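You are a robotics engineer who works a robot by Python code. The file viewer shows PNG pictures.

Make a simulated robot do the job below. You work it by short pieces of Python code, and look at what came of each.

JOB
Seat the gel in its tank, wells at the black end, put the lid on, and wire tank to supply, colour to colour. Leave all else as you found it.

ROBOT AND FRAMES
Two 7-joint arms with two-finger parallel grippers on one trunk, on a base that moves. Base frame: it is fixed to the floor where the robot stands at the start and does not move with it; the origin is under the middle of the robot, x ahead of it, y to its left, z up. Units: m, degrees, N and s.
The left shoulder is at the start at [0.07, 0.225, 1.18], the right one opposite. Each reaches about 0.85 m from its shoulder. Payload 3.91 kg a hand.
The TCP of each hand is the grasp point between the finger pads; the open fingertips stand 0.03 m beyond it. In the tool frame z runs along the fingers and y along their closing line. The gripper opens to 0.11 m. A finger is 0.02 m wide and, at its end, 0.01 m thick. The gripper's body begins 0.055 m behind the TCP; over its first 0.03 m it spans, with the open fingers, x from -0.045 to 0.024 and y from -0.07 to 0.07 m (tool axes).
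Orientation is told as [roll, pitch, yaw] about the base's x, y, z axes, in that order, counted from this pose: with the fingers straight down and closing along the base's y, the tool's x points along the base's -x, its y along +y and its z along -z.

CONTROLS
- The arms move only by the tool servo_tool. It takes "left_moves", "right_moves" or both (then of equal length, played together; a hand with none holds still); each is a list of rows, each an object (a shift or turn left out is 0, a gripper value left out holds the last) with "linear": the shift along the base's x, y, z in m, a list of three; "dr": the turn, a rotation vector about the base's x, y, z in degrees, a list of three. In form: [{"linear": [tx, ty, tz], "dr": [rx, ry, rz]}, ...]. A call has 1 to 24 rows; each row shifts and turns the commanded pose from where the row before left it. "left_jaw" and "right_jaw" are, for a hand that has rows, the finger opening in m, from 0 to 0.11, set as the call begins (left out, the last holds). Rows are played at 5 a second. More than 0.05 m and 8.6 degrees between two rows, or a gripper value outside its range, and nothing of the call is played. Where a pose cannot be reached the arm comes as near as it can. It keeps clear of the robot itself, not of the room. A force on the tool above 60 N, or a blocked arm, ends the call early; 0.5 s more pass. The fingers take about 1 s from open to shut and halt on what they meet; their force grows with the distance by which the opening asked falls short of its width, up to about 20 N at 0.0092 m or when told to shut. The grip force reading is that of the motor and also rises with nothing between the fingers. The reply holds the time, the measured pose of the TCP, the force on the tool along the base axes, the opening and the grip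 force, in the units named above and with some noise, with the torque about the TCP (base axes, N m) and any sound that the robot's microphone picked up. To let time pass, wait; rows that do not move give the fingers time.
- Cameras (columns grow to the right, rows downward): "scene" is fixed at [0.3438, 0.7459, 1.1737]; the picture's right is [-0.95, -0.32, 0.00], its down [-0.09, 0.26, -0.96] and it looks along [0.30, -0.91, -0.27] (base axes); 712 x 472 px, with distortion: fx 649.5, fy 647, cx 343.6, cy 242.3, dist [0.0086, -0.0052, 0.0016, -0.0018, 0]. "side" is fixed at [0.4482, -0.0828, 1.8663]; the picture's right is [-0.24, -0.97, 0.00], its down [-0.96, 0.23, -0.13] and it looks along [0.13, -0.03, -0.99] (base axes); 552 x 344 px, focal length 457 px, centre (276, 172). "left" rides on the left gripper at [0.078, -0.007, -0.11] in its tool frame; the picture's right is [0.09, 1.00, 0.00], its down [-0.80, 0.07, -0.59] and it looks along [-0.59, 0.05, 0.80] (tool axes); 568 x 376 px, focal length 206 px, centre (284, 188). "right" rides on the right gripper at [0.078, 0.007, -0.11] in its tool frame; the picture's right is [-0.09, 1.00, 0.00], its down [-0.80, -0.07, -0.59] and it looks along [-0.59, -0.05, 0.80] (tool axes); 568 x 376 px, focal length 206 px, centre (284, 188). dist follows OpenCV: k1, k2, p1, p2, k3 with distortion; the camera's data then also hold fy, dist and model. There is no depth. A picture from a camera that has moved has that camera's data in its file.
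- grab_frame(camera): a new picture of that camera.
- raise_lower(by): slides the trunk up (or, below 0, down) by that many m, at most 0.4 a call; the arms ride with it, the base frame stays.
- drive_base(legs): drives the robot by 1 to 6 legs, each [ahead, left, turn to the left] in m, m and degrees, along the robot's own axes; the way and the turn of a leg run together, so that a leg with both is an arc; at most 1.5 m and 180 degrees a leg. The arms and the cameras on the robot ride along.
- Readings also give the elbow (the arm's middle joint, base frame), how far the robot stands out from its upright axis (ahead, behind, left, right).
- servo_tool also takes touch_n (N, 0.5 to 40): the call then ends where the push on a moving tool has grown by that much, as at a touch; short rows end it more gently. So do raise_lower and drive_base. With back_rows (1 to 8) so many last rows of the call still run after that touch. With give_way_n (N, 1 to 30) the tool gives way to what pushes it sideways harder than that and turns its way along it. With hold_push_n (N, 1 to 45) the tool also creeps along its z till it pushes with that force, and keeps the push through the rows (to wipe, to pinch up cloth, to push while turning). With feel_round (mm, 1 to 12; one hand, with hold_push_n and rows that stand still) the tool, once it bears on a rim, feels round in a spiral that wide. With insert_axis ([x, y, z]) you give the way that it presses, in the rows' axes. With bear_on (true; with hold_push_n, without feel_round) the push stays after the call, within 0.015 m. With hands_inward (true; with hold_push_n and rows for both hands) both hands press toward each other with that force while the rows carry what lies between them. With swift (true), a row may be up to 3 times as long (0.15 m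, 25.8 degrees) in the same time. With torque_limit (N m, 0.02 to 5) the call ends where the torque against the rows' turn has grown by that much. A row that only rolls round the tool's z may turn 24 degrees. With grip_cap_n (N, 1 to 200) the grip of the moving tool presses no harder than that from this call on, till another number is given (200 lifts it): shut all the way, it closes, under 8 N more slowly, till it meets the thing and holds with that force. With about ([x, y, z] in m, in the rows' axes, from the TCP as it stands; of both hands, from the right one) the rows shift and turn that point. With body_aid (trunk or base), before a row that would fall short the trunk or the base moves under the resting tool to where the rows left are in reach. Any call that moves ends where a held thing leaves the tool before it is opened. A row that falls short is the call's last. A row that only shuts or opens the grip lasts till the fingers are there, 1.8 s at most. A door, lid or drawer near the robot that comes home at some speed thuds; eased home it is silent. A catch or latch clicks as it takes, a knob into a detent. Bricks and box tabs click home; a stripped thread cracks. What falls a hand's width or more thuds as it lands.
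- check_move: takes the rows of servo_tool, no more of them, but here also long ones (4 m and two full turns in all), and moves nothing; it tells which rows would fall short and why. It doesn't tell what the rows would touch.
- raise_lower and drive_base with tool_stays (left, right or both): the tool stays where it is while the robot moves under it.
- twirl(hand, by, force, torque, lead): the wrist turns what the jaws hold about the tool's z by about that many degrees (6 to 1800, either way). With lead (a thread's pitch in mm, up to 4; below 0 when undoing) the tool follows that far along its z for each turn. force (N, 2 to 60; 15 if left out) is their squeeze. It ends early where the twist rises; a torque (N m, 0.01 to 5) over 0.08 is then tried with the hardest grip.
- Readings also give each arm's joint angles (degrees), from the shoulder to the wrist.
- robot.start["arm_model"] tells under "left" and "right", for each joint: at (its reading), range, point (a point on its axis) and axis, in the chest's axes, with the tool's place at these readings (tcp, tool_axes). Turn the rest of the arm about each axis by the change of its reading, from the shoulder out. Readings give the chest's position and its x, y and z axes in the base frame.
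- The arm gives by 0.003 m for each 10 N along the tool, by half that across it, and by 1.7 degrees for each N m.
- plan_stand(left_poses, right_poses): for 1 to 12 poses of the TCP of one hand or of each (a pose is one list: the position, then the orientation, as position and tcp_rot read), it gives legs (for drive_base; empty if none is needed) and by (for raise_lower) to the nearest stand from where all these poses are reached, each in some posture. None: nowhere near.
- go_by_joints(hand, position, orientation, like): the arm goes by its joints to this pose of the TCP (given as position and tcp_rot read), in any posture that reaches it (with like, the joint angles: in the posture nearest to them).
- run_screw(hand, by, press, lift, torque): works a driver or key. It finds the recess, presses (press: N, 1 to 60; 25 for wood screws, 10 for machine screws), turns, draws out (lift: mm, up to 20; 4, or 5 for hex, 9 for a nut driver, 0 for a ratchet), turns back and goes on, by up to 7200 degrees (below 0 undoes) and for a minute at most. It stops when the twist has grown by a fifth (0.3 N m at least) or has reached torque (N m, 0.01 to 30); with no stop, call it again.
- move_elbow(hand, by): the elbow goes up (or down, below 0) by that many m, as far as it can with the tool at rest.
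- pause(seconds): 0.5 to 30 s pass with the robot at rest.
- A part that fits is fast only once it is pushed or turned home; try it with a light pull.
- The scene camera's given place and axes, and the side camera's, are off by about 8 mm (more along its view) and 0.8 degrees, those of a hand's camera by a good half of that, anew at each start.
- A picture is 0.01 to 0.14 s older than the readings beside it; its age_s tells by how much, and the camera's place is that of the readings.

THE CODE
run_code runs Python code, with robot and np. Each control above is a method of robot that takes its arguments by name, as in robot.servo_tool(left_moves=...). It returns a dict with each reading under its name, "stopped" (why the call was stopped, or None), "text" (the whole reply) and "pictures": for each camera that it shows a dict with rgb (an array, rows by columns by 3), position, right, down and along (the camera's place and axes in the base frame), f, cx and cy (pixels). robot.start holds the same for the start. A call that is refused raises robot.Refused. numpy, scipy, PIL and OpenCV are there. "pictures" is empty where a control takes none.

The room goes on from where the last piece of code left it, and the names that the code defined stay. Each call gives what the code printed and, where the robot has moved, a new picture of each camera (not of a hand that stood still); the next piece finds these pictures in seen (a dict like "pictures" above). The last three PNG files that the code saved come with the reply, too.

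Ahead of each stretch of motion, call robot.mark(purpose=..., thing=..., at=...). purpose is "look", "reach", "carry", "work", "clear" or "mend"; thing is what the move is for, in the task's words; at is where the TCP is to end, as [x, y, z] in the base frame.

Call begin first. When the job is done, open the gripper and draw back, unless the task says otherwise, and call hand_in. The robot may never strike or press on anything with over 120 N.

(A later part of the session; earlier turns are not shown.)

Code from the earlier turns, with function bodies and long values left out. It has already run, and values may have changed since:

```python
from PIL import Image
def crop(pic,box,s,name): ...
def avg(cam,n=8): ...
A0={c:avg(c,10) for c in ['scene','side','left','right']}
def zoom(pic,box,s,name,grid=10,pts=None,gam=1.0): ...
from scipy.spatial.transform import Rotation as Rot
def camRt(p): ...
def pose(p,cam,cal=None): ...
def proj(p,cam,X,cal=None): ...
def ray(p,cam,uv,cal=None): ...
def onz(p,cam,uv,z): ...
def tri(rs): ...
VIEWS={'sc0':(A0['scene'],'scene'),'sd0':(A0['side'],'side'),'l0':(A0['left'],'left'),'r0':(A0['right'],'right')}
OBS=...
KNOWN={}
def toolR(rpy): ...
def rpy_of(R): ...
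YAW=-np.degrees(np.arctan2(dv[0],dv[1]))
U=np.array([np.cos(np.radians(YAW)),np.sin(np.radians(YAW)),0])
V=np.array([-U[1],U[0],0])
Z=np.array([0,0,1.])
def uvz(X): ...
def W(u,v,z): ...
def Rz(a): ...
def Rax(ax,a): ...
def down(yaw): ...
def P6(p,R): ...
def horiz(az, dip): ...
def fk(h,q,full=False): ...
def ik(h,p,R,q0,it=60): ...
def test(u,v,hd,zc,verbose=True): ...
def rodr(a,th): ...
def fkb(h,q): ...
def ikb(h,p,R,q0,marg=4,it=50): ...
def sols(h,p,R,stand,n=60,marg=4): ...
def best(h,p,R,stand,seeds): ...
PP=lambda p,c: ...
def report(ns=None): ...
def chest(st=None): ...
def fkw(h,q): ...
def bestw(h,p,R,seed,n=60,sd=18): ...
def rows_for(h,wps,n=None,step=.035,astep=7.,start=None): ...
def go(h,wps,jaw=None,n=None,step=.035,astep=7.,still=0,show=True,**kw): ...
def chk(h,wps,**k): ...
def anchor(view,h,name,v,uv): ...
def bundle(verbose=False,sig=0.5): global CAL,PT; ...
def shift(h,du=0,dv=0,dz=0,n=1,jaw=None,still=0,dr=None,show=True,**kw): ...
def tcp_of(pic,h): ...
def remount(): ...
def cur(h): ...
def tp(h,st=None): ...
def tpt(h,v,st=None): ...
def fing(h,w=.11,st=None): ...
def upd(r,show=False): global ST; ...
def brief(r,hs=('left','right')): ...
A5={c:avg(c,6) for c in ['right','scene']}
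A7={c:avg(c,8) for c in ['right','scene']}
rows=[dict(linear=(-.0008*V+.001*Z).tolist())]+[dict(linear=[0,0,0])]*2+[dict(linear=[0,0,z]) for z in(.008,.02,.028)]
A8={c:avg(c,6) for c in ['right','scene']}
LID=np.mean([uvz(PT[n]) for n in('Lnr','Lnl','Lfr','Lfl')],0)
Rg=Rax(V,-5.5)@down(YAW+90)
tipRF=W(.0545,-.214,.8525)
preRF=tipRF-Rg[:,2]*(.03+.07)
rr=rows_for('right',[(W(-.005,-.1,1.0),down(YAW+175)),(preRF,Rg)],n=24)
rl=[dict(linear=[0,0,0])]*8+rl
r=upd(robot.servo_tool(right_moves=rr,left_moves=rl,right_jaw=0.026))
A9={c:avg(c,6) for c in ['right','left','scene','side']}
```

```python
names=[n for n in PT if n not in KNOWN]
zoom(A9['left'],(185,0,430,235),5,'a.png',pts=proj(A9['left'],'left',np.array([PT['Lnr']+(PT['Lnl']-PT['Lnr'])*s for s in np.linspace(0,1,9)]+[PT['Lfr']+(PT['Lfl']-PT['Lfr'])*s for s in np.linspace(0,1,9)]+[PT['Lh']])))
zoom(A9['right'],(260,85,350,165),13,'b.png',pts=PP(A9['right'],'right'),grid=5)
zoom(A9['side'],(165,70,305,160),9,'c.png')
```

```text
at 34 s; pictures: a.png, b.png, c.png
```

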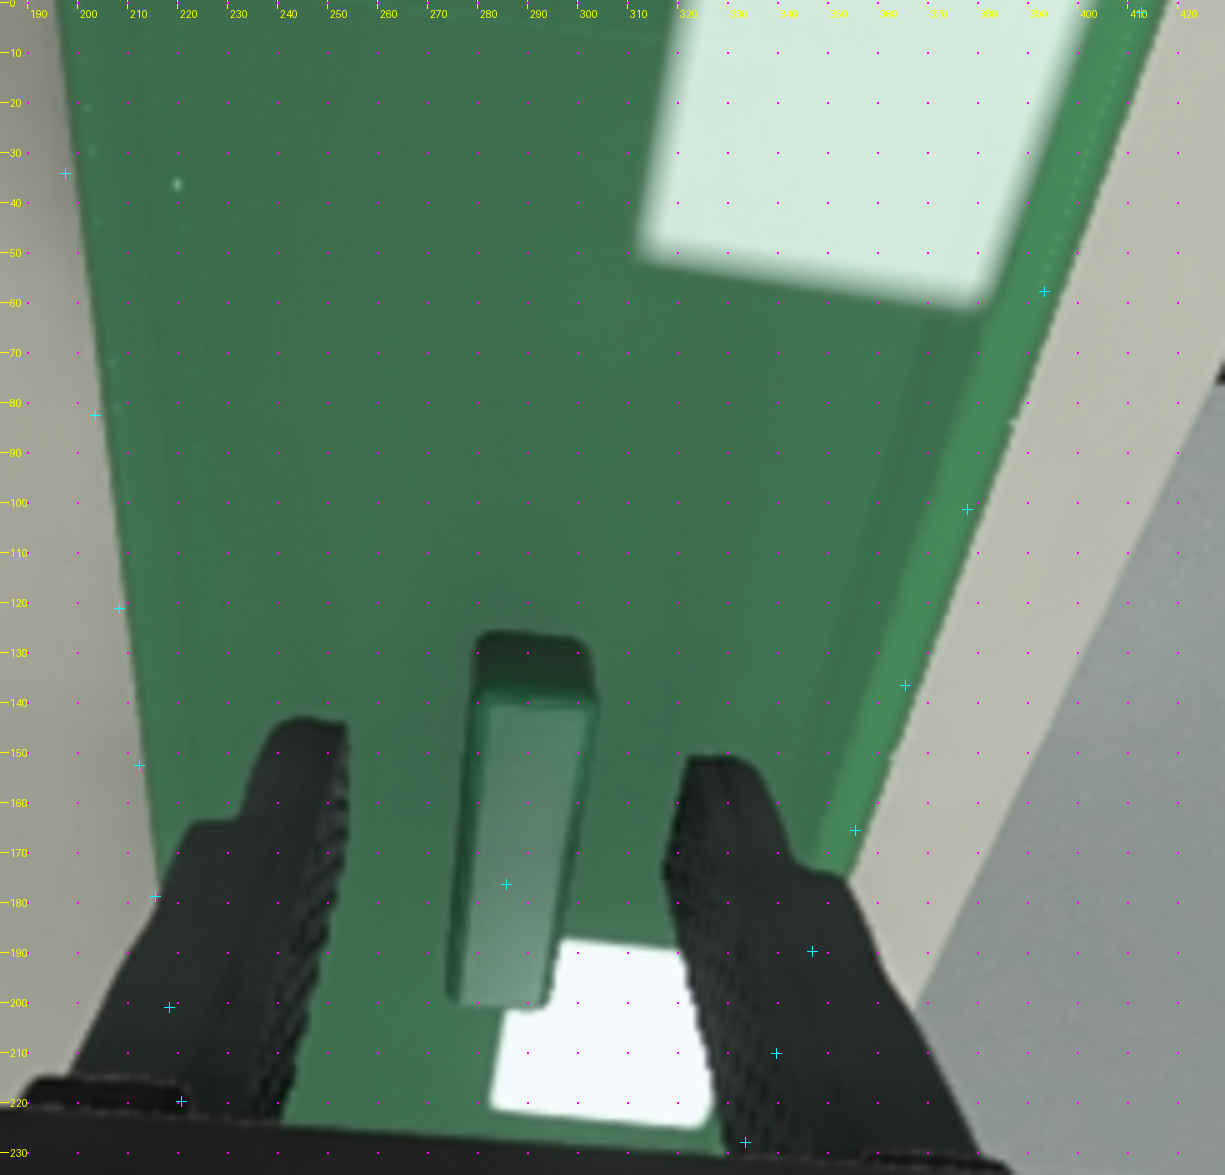

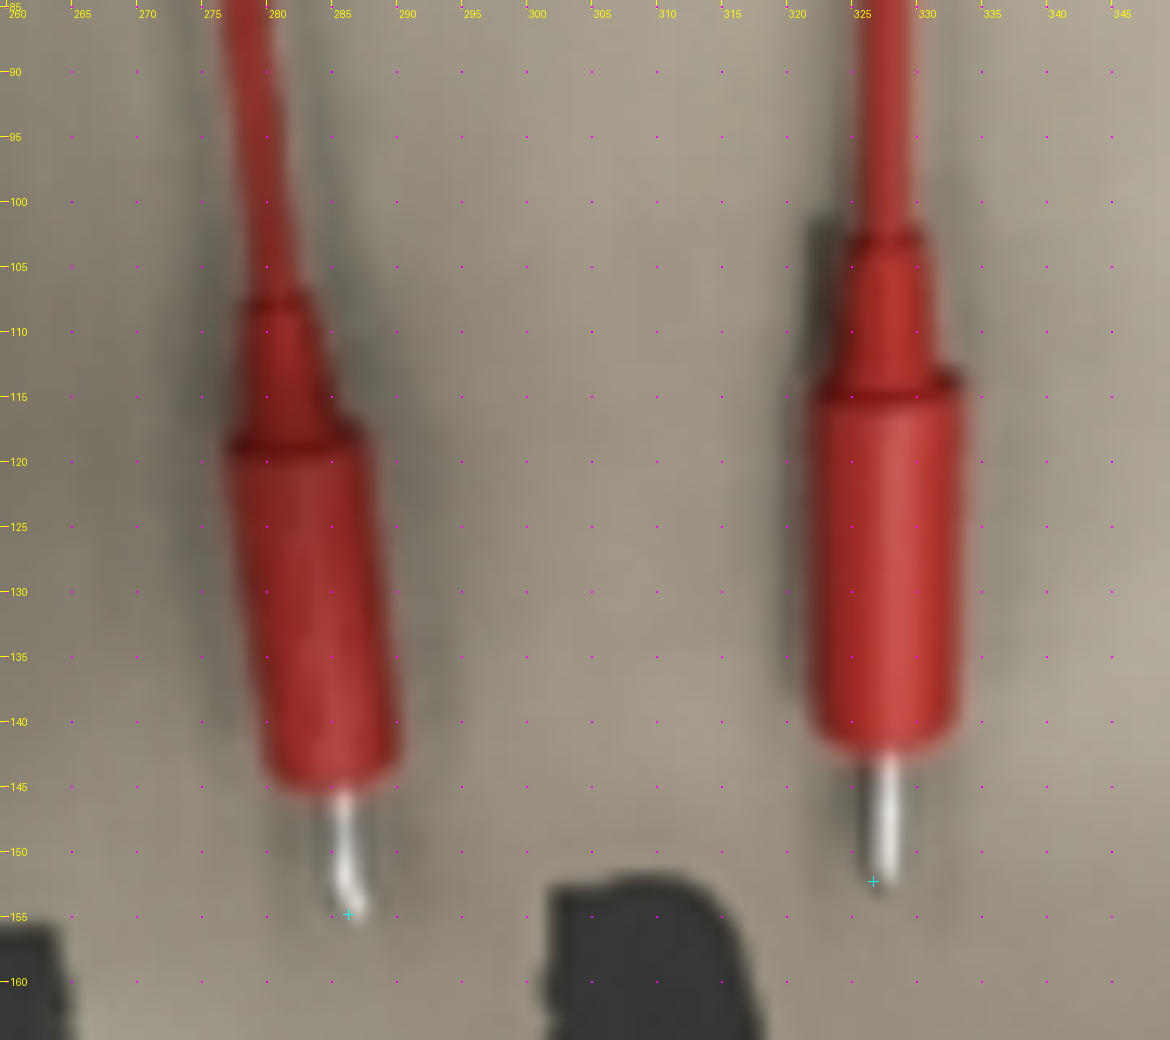

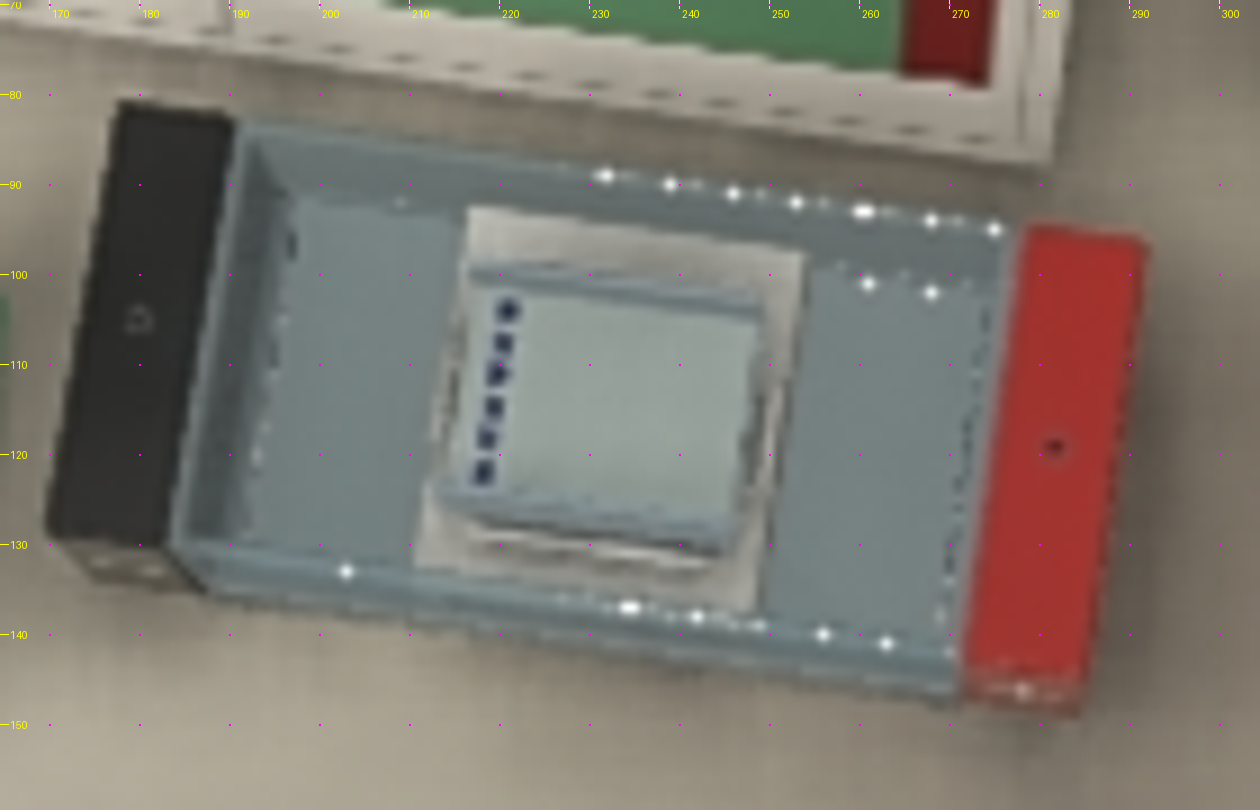

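```python
Pl=A9['left']
for uv in[(196,0),(216.6,175),(418,0),(354,175)]: print('edge',uvz(onz(Pl,'left',uv,.8615)))
for uv in[(279,138),(304,139.5),(294.3,201.5),(273.7,200.3)]: print('handle',uvz(onz(Pl,'left',uv,.883)))
for uv in[(279.5,125.3),(302.5,127)]: print('handle base',uvz(onz(Pl,'left',uv,.8615)))
robot.mark(purpose='reach',thing='lid',at=W(-.045,.247,.895).tolist())
r=shift('left',-.001,.0015,-.001,jaw=0.0,still=4)
A10={c:avg(c,6) for c in ['left','scene','side']}
zoom(A10['left'],(185,0,430,235),5,'a.png')
zoom(A10['scene'],(25,315,255,430),6,'b.png',pts=PP(A10['scene'],'scene'))
```

```text
edge [0.0116 0.1648 0.8615]
edge [0.009  0.2685 0.8615]
edge [-0.0969  0.1518  0.8615]
edge [-0.099   0.255   0.8615]
handle [-0.0363  0.2223  0.883 ]
handle [-0.0512  0.2214  0.883 ]
handle [-0.0528  0.27    0.883 ]
handle [-0.0377  0.2707  0.883 ]
handle base [-0.0362  0.2224  0.8615]
handle base [-0.0518  0.2217  0.8615]
t 35.5 stopped: None
left uvz [-0.0449  0.2469  0.8945] rot [-0.03 -0.08 70.15] F(uvz) [ 0.1 -0.4  0. ] T [0.01, 0.01, 0.0] w 0.0154 g 20.0 q [91.2, 52.7, -124.2, 100.9, -57.0, -5.4, -131.6]
  meanF(uvz) [-0.28  0.03  0.09]
["left joints allow a turn about the tool's z of: [40.0, -310.0]"]
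at 36 s; pictures: scene, left, side, a.png, b.png
```

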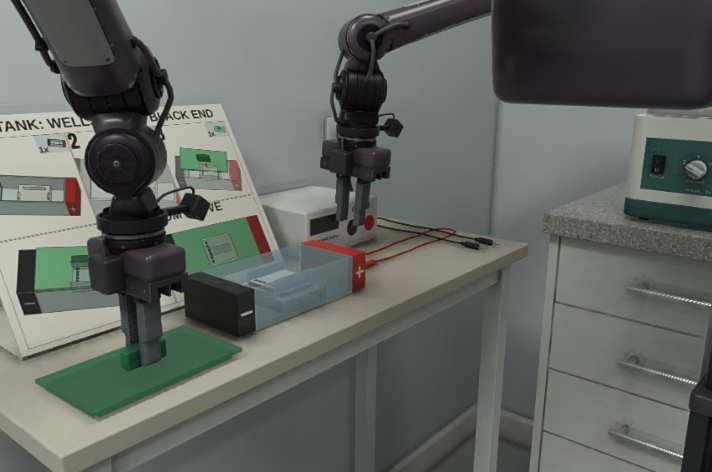

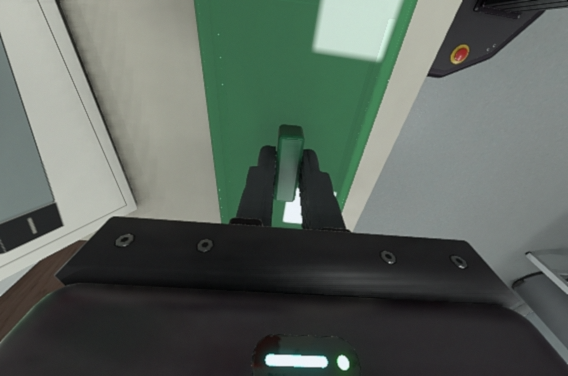

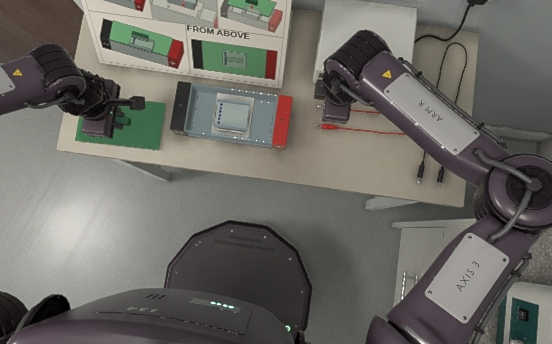

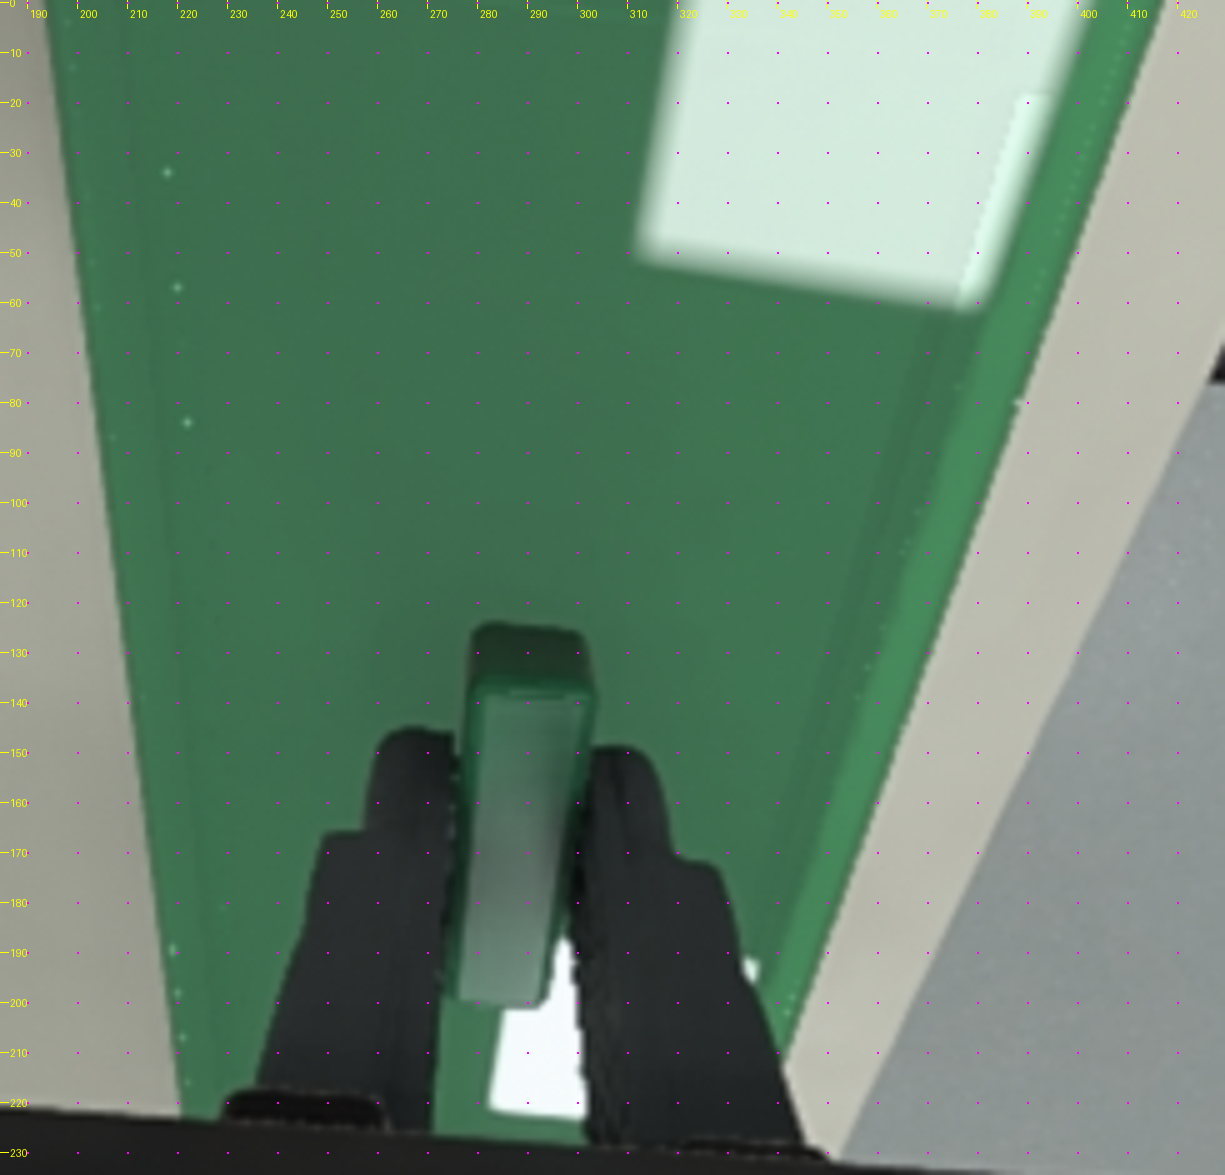

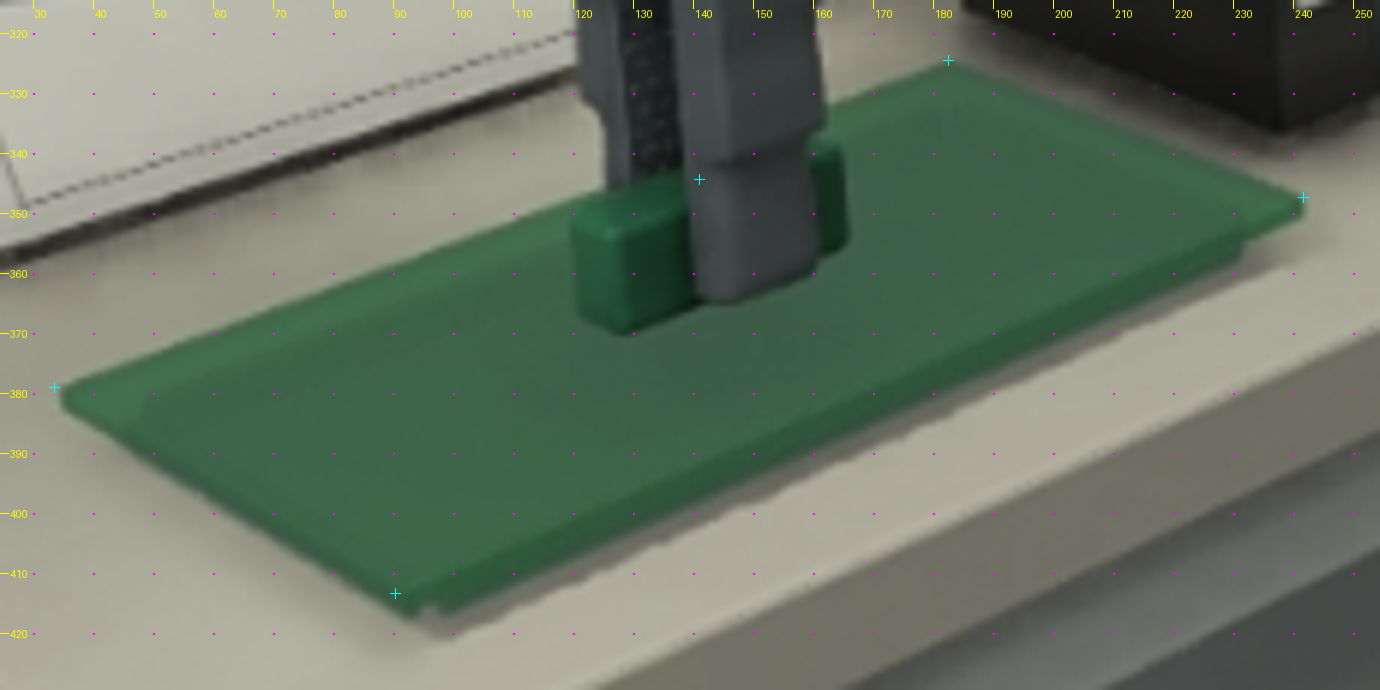

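```python
robot.mark(purpose='carry',thing='lid',at=W(-.0008,-.0006,.945).tolist())
wps=[(W(-.043,.24,.955),down(YAW+91.4)),(W(-.025,.14,.985),down(YAW+91)),(W(-.0008,-.0006,.962),down(YAW+90))]
chk('left',wps,step=.022)
r=go('left',wps,step=.022,still=1)
A11={c:avg(c,6) for c in ['left','scene','side']}
tank=np.array([PT[n] for n in('Bfi','Bni','Rfi','Rni')])
zoom(A11['left'],(170,0,450,235),5,'a.png')
zoom(A11['scene'],(180,215,375,340),7,'b.png',gam=.8)
zoom(A11['side'],(165,70,305,160),9,'c.png')
```

```text
16 every row is in reach
t 39.7 stopped: None
left uvz [-0.001  -0.0001  0.9629] rot [-0.04  0.27 68.21] F(uvz) [ 0.3  0.4 -0.8] T [0.03, 0.01, -0.03] w 0.0154 g 20.2 q [92.4, 14.6, -110.7, 87.0, -69.8, 3.2, -107.3]
["left joints allow a turn about the tool's z of: [80.0, -280.0]"]
at 40 s; pictures: scene, left, side, a.png, b.png, c.png
```

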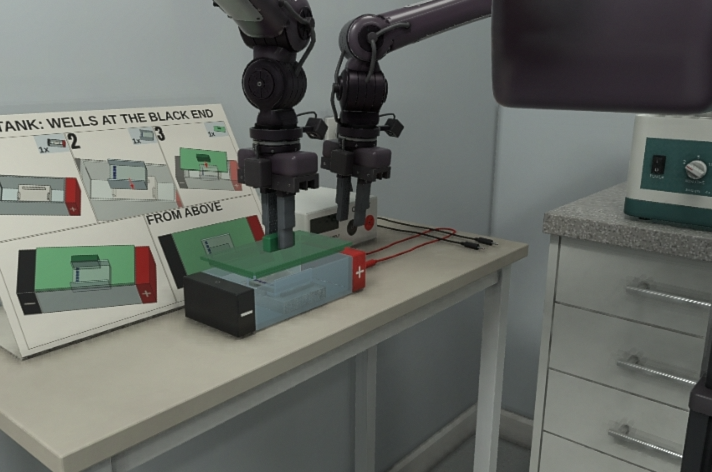

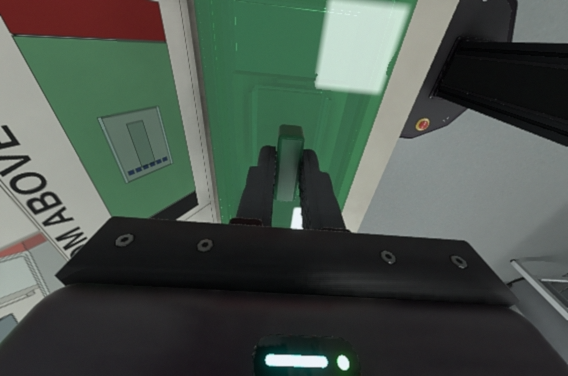

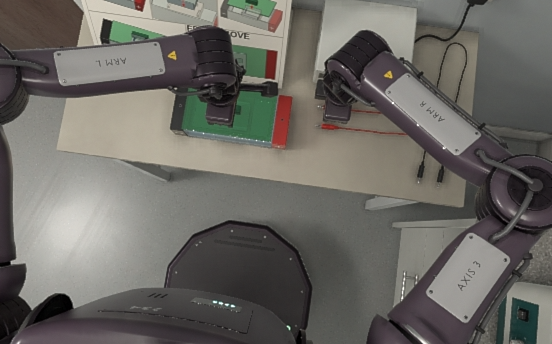

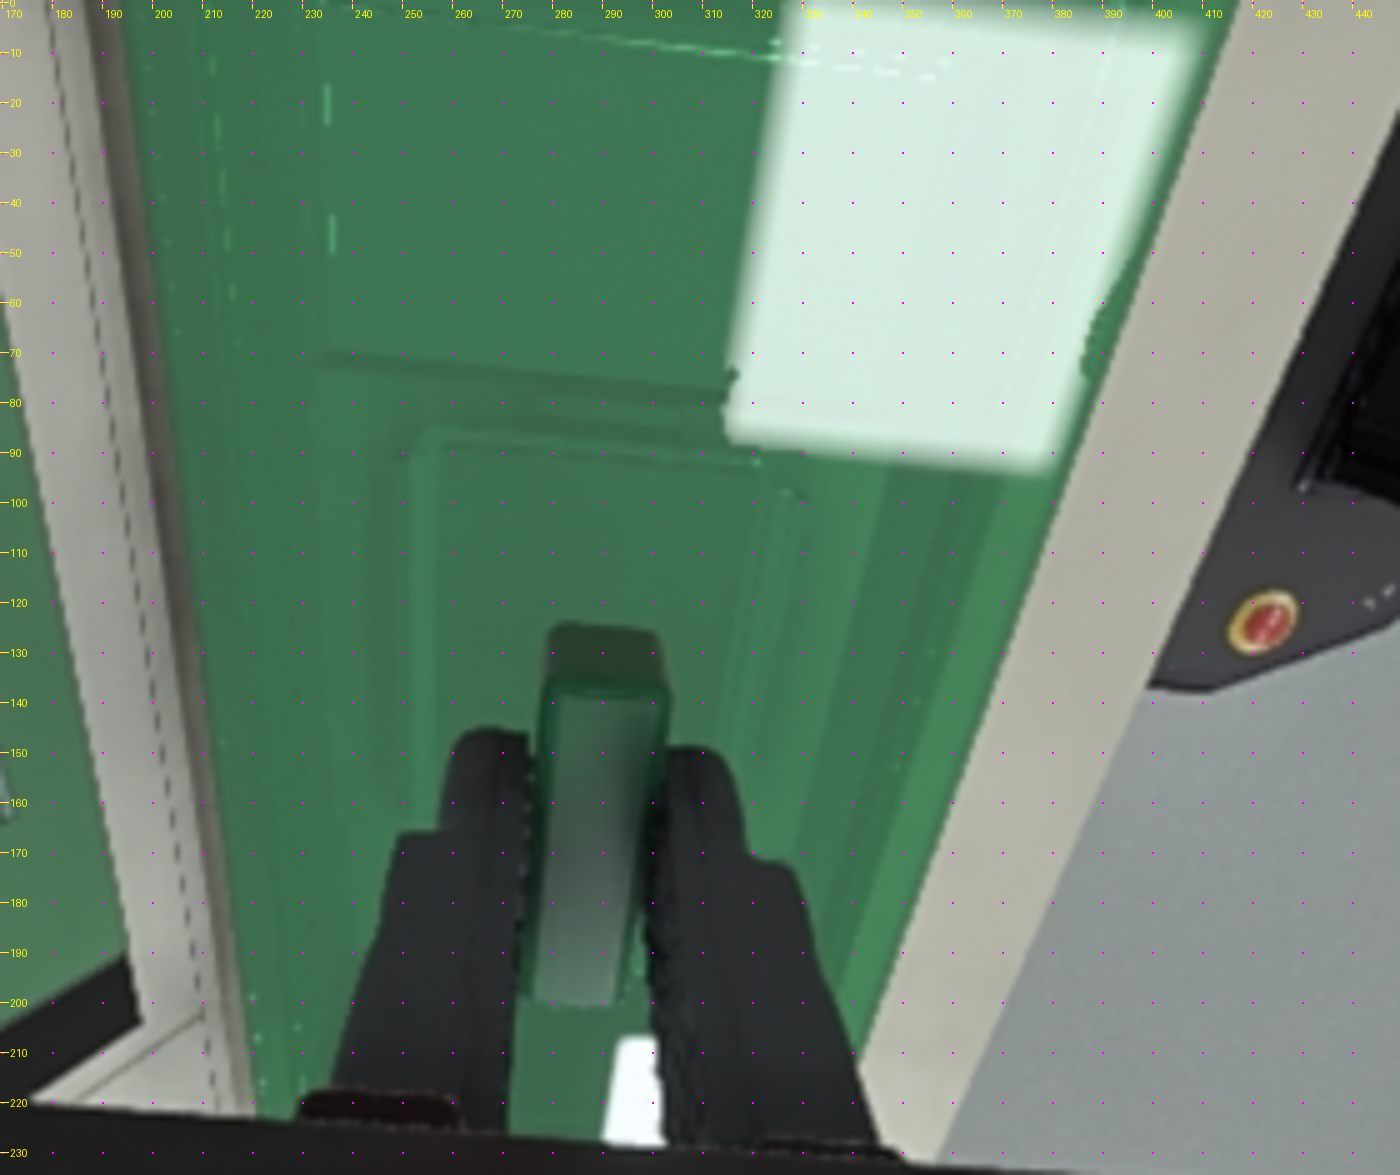

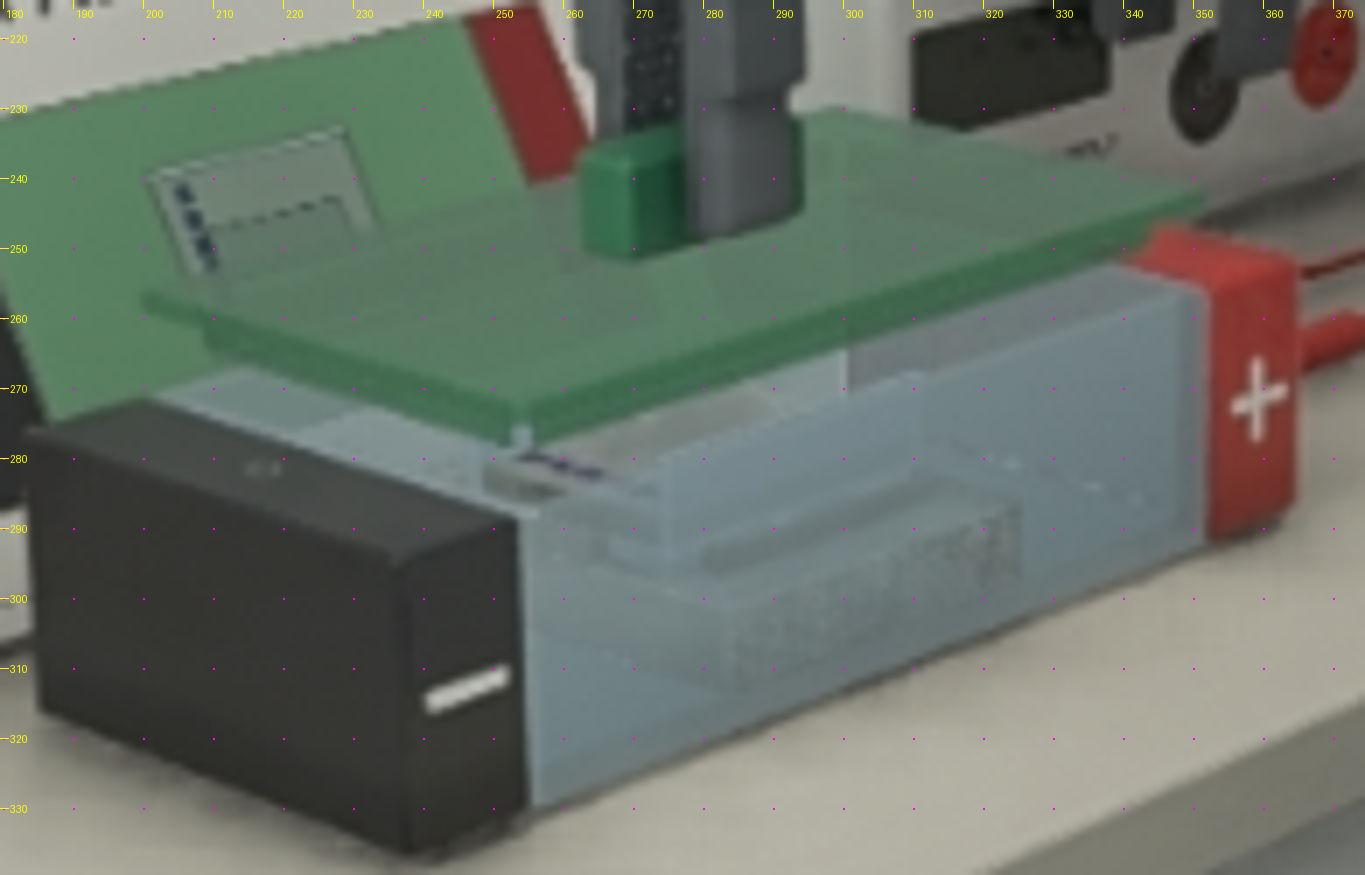

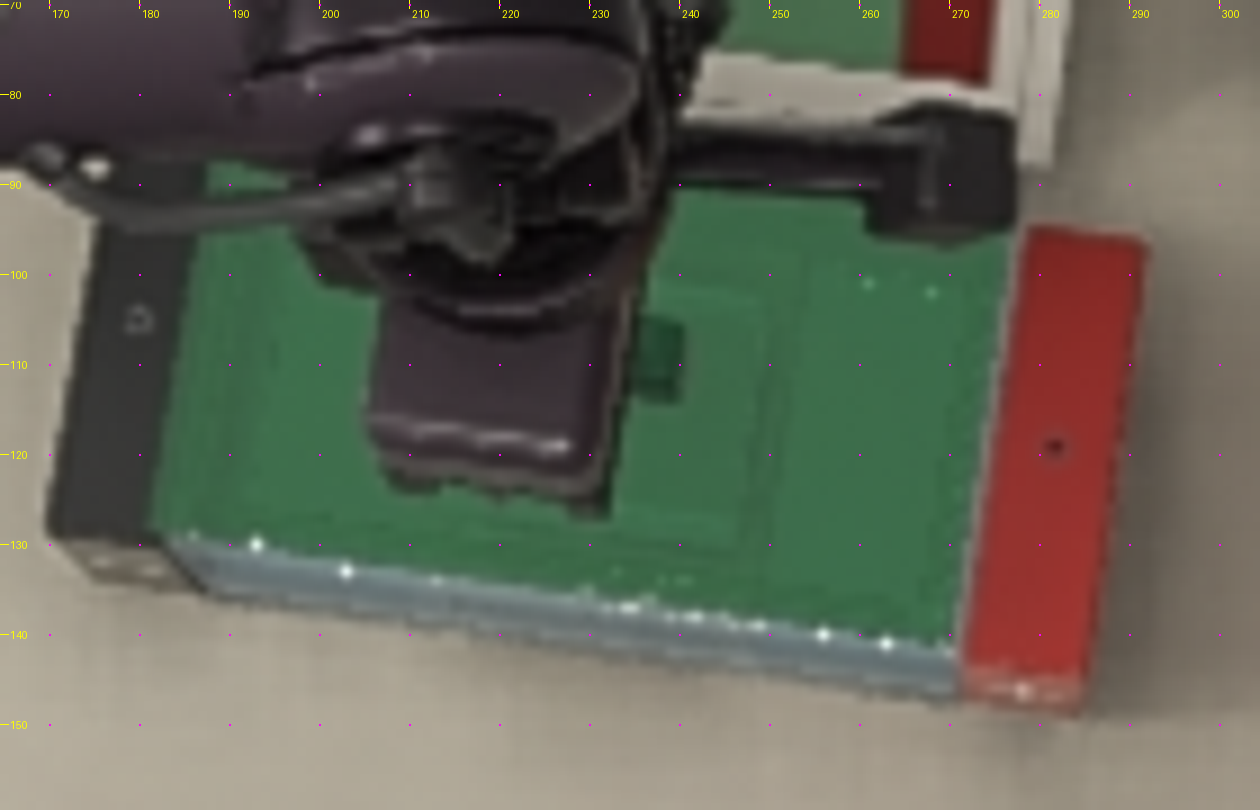

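```python
for a,b in[((181,128.3),(253.3,271.8)),((270.7,141.5),(352,242))]:
    print(uvz(tri([ray(A11['side'],'side',a),ray(A11['scene'],'scene',b)])),uvz(onz(A11['side'],'side',a,.93)))
print(uvz(onz(A11['side'],'side',(276.7,96),.93)),uvz(onz(A11['side'],'side',(187.5,88),.93)))
for n in('Bni','Bfi','Rni','Rfi'): print(n,uvz(PT[n]))
p,R=cur('left')
c=np.array([p+R@np.array([x,y,.033]) for x in(-.0937,.0937) for y in(-.054,.054)])
print([uvz(k) for k in c]);print(proj(A11['scene'],'scene',c),proj(A11['side'],'side',c))
for uv in[(234,70.5),(314,77.5)]: print(uvz(onz(A11['left'],'left',uv,.872)))
for uv in[(252,86),(253,150),(326,92),(318,150)]: print('tray',uvz(onz(A11['left'],'left',uv,.895)))
```

```text
[-0.0536  0.0944  0.9298] [-0.054  0.094  0.93 ]
[-0.0549 -0.0941  0.9293] [-0.0559 -0.0948  0.93  ]
[ 0.042  -0.0938  0.93  ] [0.0332 0.0945 0.93  ]
Bni [-0.0534  0.0945  0.9078]
Bfi [0.0519 0.0951 0.909 ]
Rni [-0.0543 -0.0964  0.9083]
Rfi [ 0.052  -0.0963  0.9091]
[array([0.0534, 0.0932, 0.9295]), array([-0.0546,  0.0936,  0.9294]), array([ 0.0527, -0.0942,  0.9304]), array([-0.0553, -0.0938,  0.9303])]
[[199.7635 255.9876]
 [254.7178 272.2098]
 [298.8484 229.6093]
 [352.7971 241.5456]] [[189.6679  78.9403]
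 [181.1941 128.6498]
 [277.554   91.0805]
 [270.2379 141.1328]]
[ 0.0465 -0.0458  0.872 ]
[-0.0201 -0.0465  0.872 ]
tray [ 0.0287 -0.0398  0.895 ]
tray [0.028  0.0132 0.895 ]
tray [-0.0277 -0.0406  0.895 ]
tray [-0.0307  0.008   0.895 ]
at 40 s; pictures: none, as the robot has not moved
```

```python
p,R=cur('left'); Rt=down(YAW+90)
dr=np.degrees(Rot.from_matrix(Rt@R.T).as_rotvec())
rows=[dict(linear=(-.0006*V-.005*Z).tolist(),dr=dr.tolist())]+[dict(linear=[0,0,-.003])]*6
r=upd(robot.servo_tool(left_moves=rows,touch_n=4)); brief(r,['left'])
A12={c:avg(c,6) for c in ['scene','side']}
zoom(A12['scene'],(180,215,375,340),7,'b.png',gam=.8)
```

```text
t 41.6 stopped: stopped in row 7 (left hand): the force on the tool changed by as much as was asked; the commanded pose now lies on the row's line, as far along as the tool got
left uvz [ 0.0005 -0.0001  0.9476] rot [-0.11 -0.26 68.28] F(uvz) [ 0.6 -0.4 -1.1] T [-0.04, 0.07, 0.04] w 0.0154 g 19.7 q [90.8, 13.5, -111.7, 85.3, -68.7, 2.1, -107.7]
["left joints allow a turn about the tool's z of: [80.0, -280.0]", "stopped in row 7 (left hand): the force on the tool changed by as much as was asked; the commanded pose now lies on the row's line, as far along as the tool got"]
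at 42 s; pictures: scene, left, side, b.png
```

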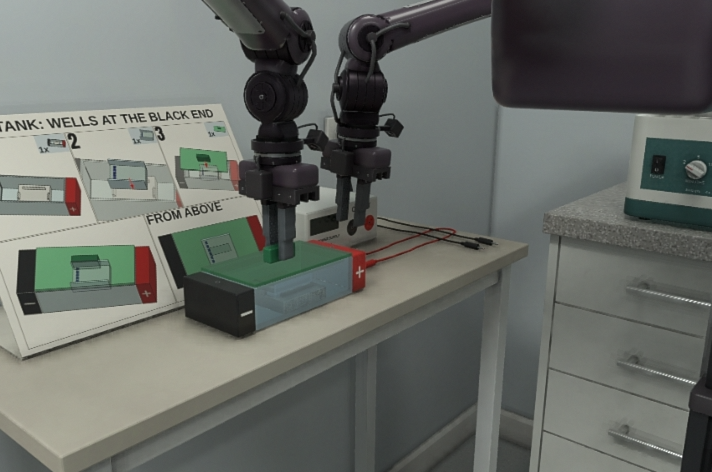

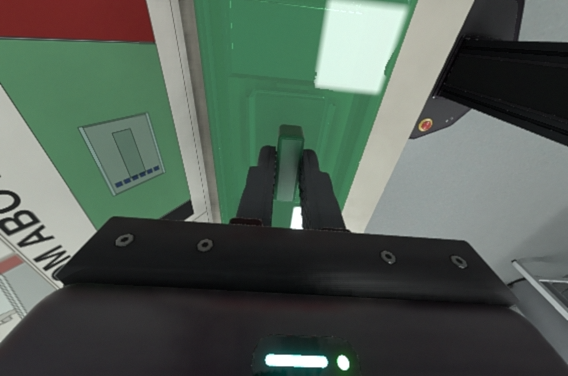

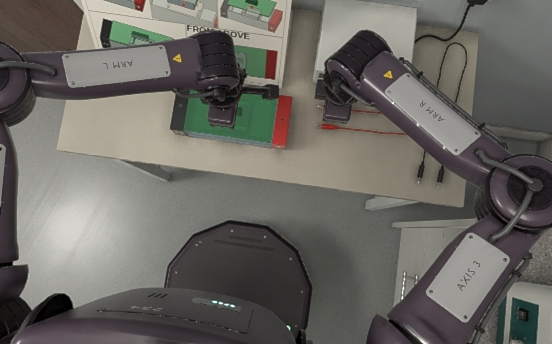

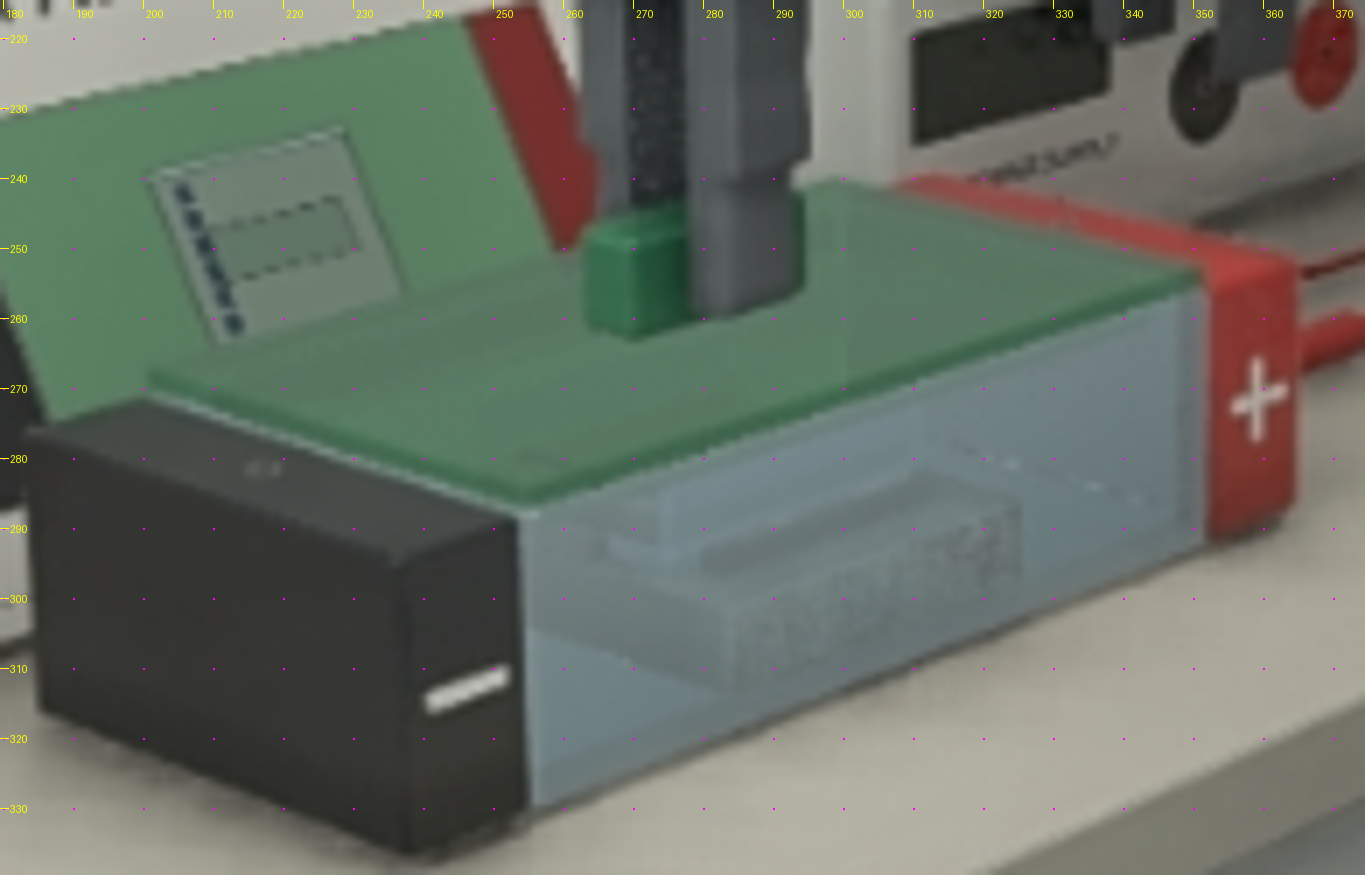

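```python
robot.mark(purpose='work',thing='lid',at=W(0,-.0005,.946).tolist())
r=shift('left',-.001,-.0004,0,n=1,still=7,hold_push_n=18)
A13={c:avg(c,6) for c in ['scene','left']}
zoom(A13['scene'],(180,215,375,340),7,'b.png',gam=.8)
```

```text
t 43.3 stopped: None
left uvz [-0.0006 -0.0004  0.9484] rot [-0.17 -0.22 68.25] F(uvz) [ 0.8  2.3 17.2] T [0.11, 0.05, 0.01] w 0.0154 g 19.9 q [90.6, 13.3, -111.7, 84.8, -68.7, 2.1, -107.9]
  meanF(uvz) [-0.15  2.11 16.57]
["left joints allow a turn about the tool's z of: [80.0, -290.0]"]
at 43 s; pictures: scene, side, b.png
```

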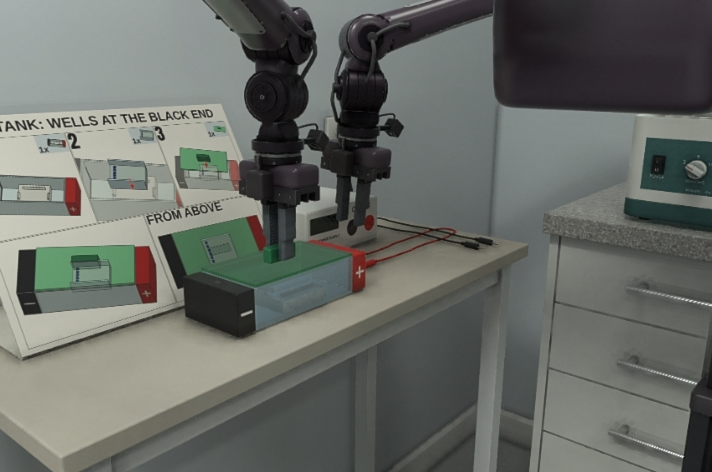

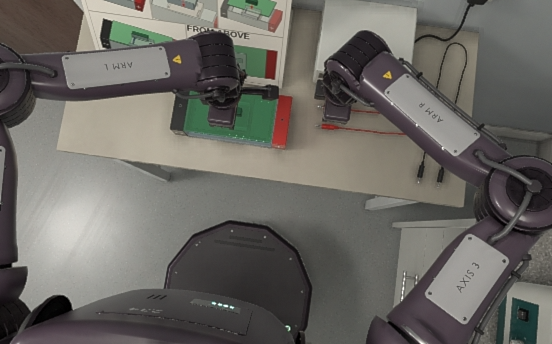

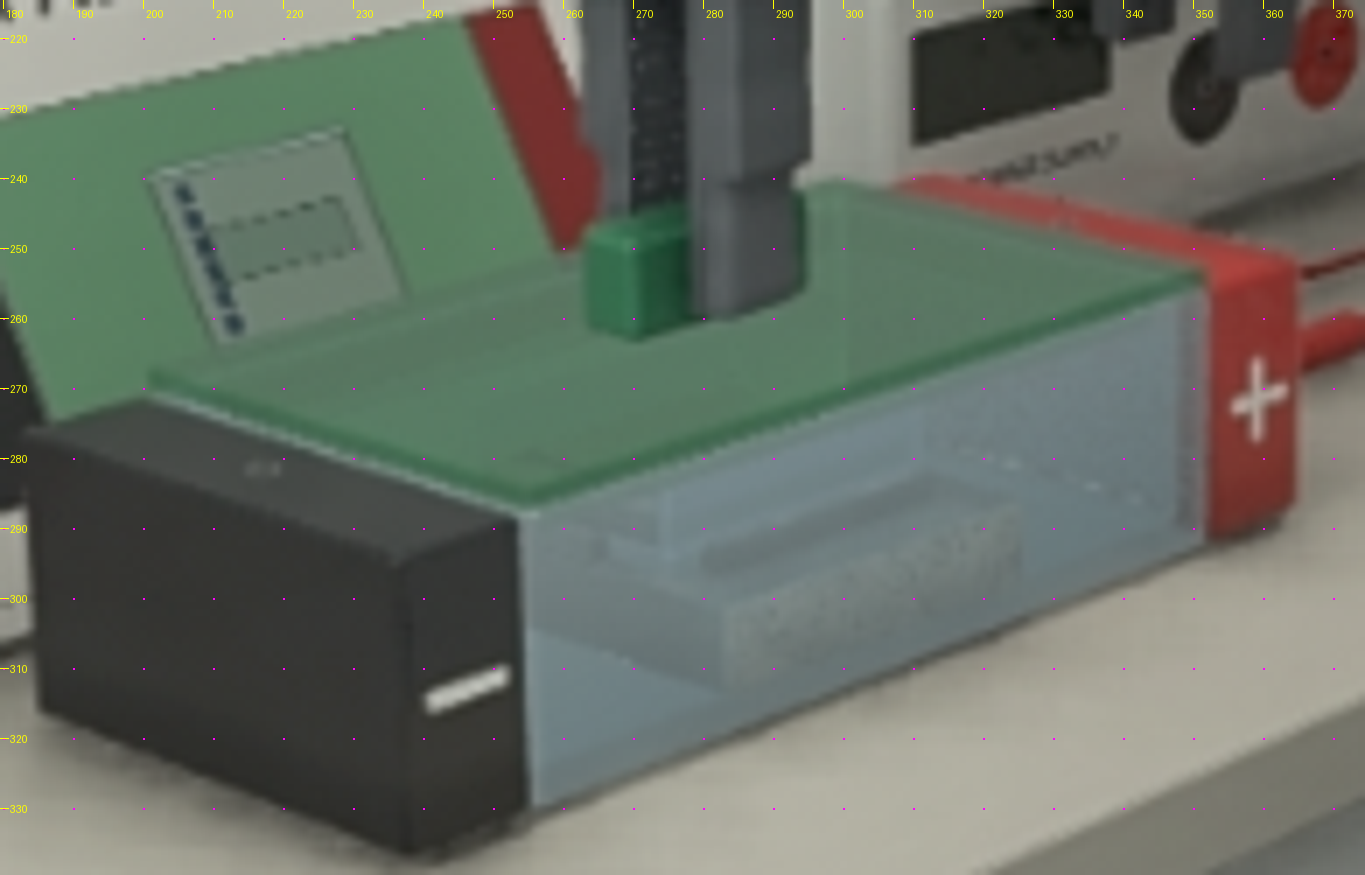

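```python
r=shift('left',0,0,.0065,n=2,still=3)
A14={c:avg(c,6) for c in ['scene','left']}
zoom(A14['scene'],(180,215,375,340),7,'b.png',gam=.8)
```

```text
t 44.4 stopped: None
left uvz [-0.0015 -0.0005  0.9464] rot [-0.17 -0.24 68.38] F(uvz) [1.5 1.6 1.4] T [-0.22, -0.05, 0.09] w 0.0154 g 19.5 q [90.7, 13.5, -111.6, 85.4, -68.8, 2.0, -107.4]
  meanF(uvz) [1.34 0.74 1.82]
["left joints allow a turn about the tool's z of: [80.0, -280.0]"]
at 44 s; pictures: scene, side, b.png
```

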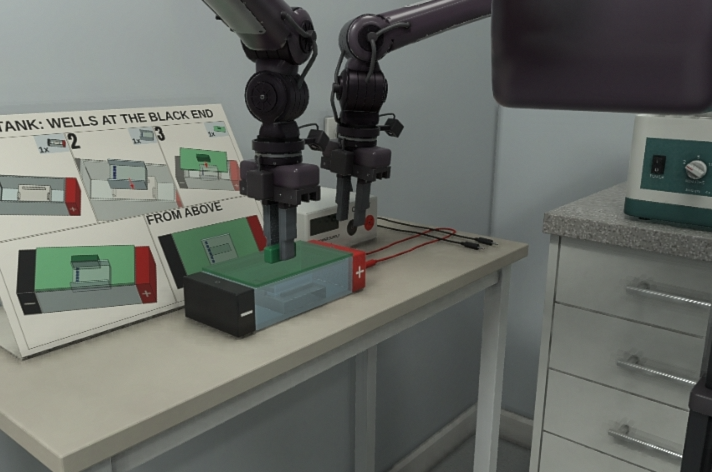

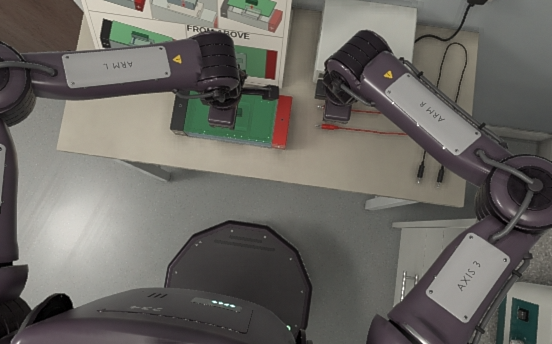

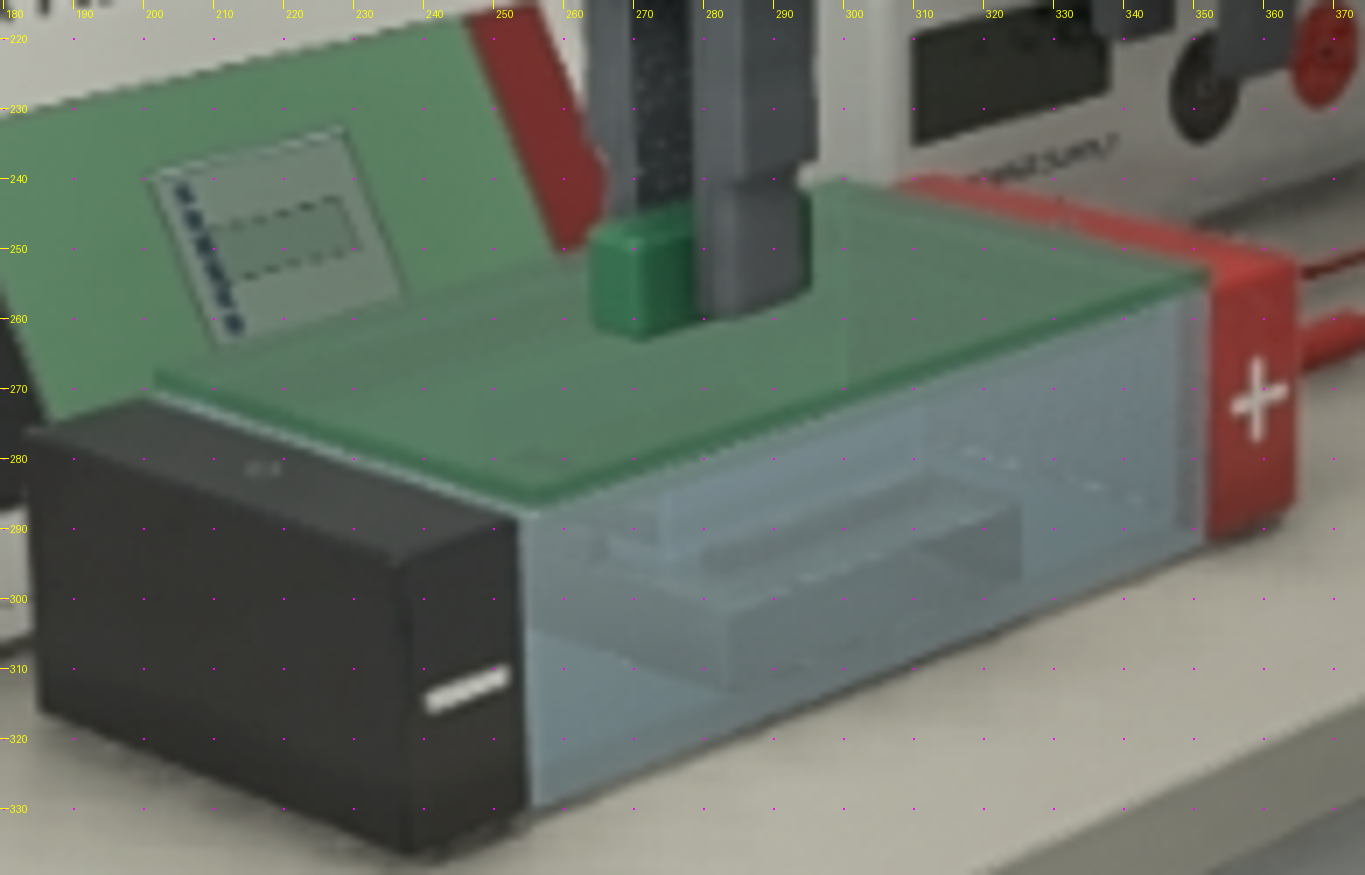

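```python
def side_by(pics,box,s,name,gam=.8,grid=5):
    ims=[]
    for p in pics:
        zoom(p,box,s,'_t.png',gam=gam,grid=grid); ims.append(Image.open('_t.png').copy())
    im=Image.new('RGB',(ims[0].width,sum(i.height for i in ims)))
    for k,i in enumerate(ims): im.paste(i,(0,k*i.height))
    im.save(name)
side_by([A0['scene'],A13['scene'],A14['scene']],(235,275,285,295),22,'a.png')
side_by([A0['scene'],A13['scene'],A14['scene']],(315,245,365,265),22,'b.png')
side_by([A0['scene'],A10['scene']],(65,400,125,425),20,'c.png')
for z in(.908,.910,.912): print(z,proj(A0['scene'],'scene',np.array([W(-.054,v,z) for v in(.093,.05,-.05,-.094)])).round(1).tolist())
```

```text
0.908 [[255.3, 288.5], [280.5, 280.1], [332.0, 262.9], [352.1, 256.2]]
0.91 [[255.3, 287.0], [280.4, 278.7], [332.0, 261.6], [352.1, 254.9]]
0.912 [[255.2, 285.5], [280.4, 277.2], [332.0, 260.2], [352.1, 253.6]]
at 44 s; pictures: b.png, _t.png, c.png
```

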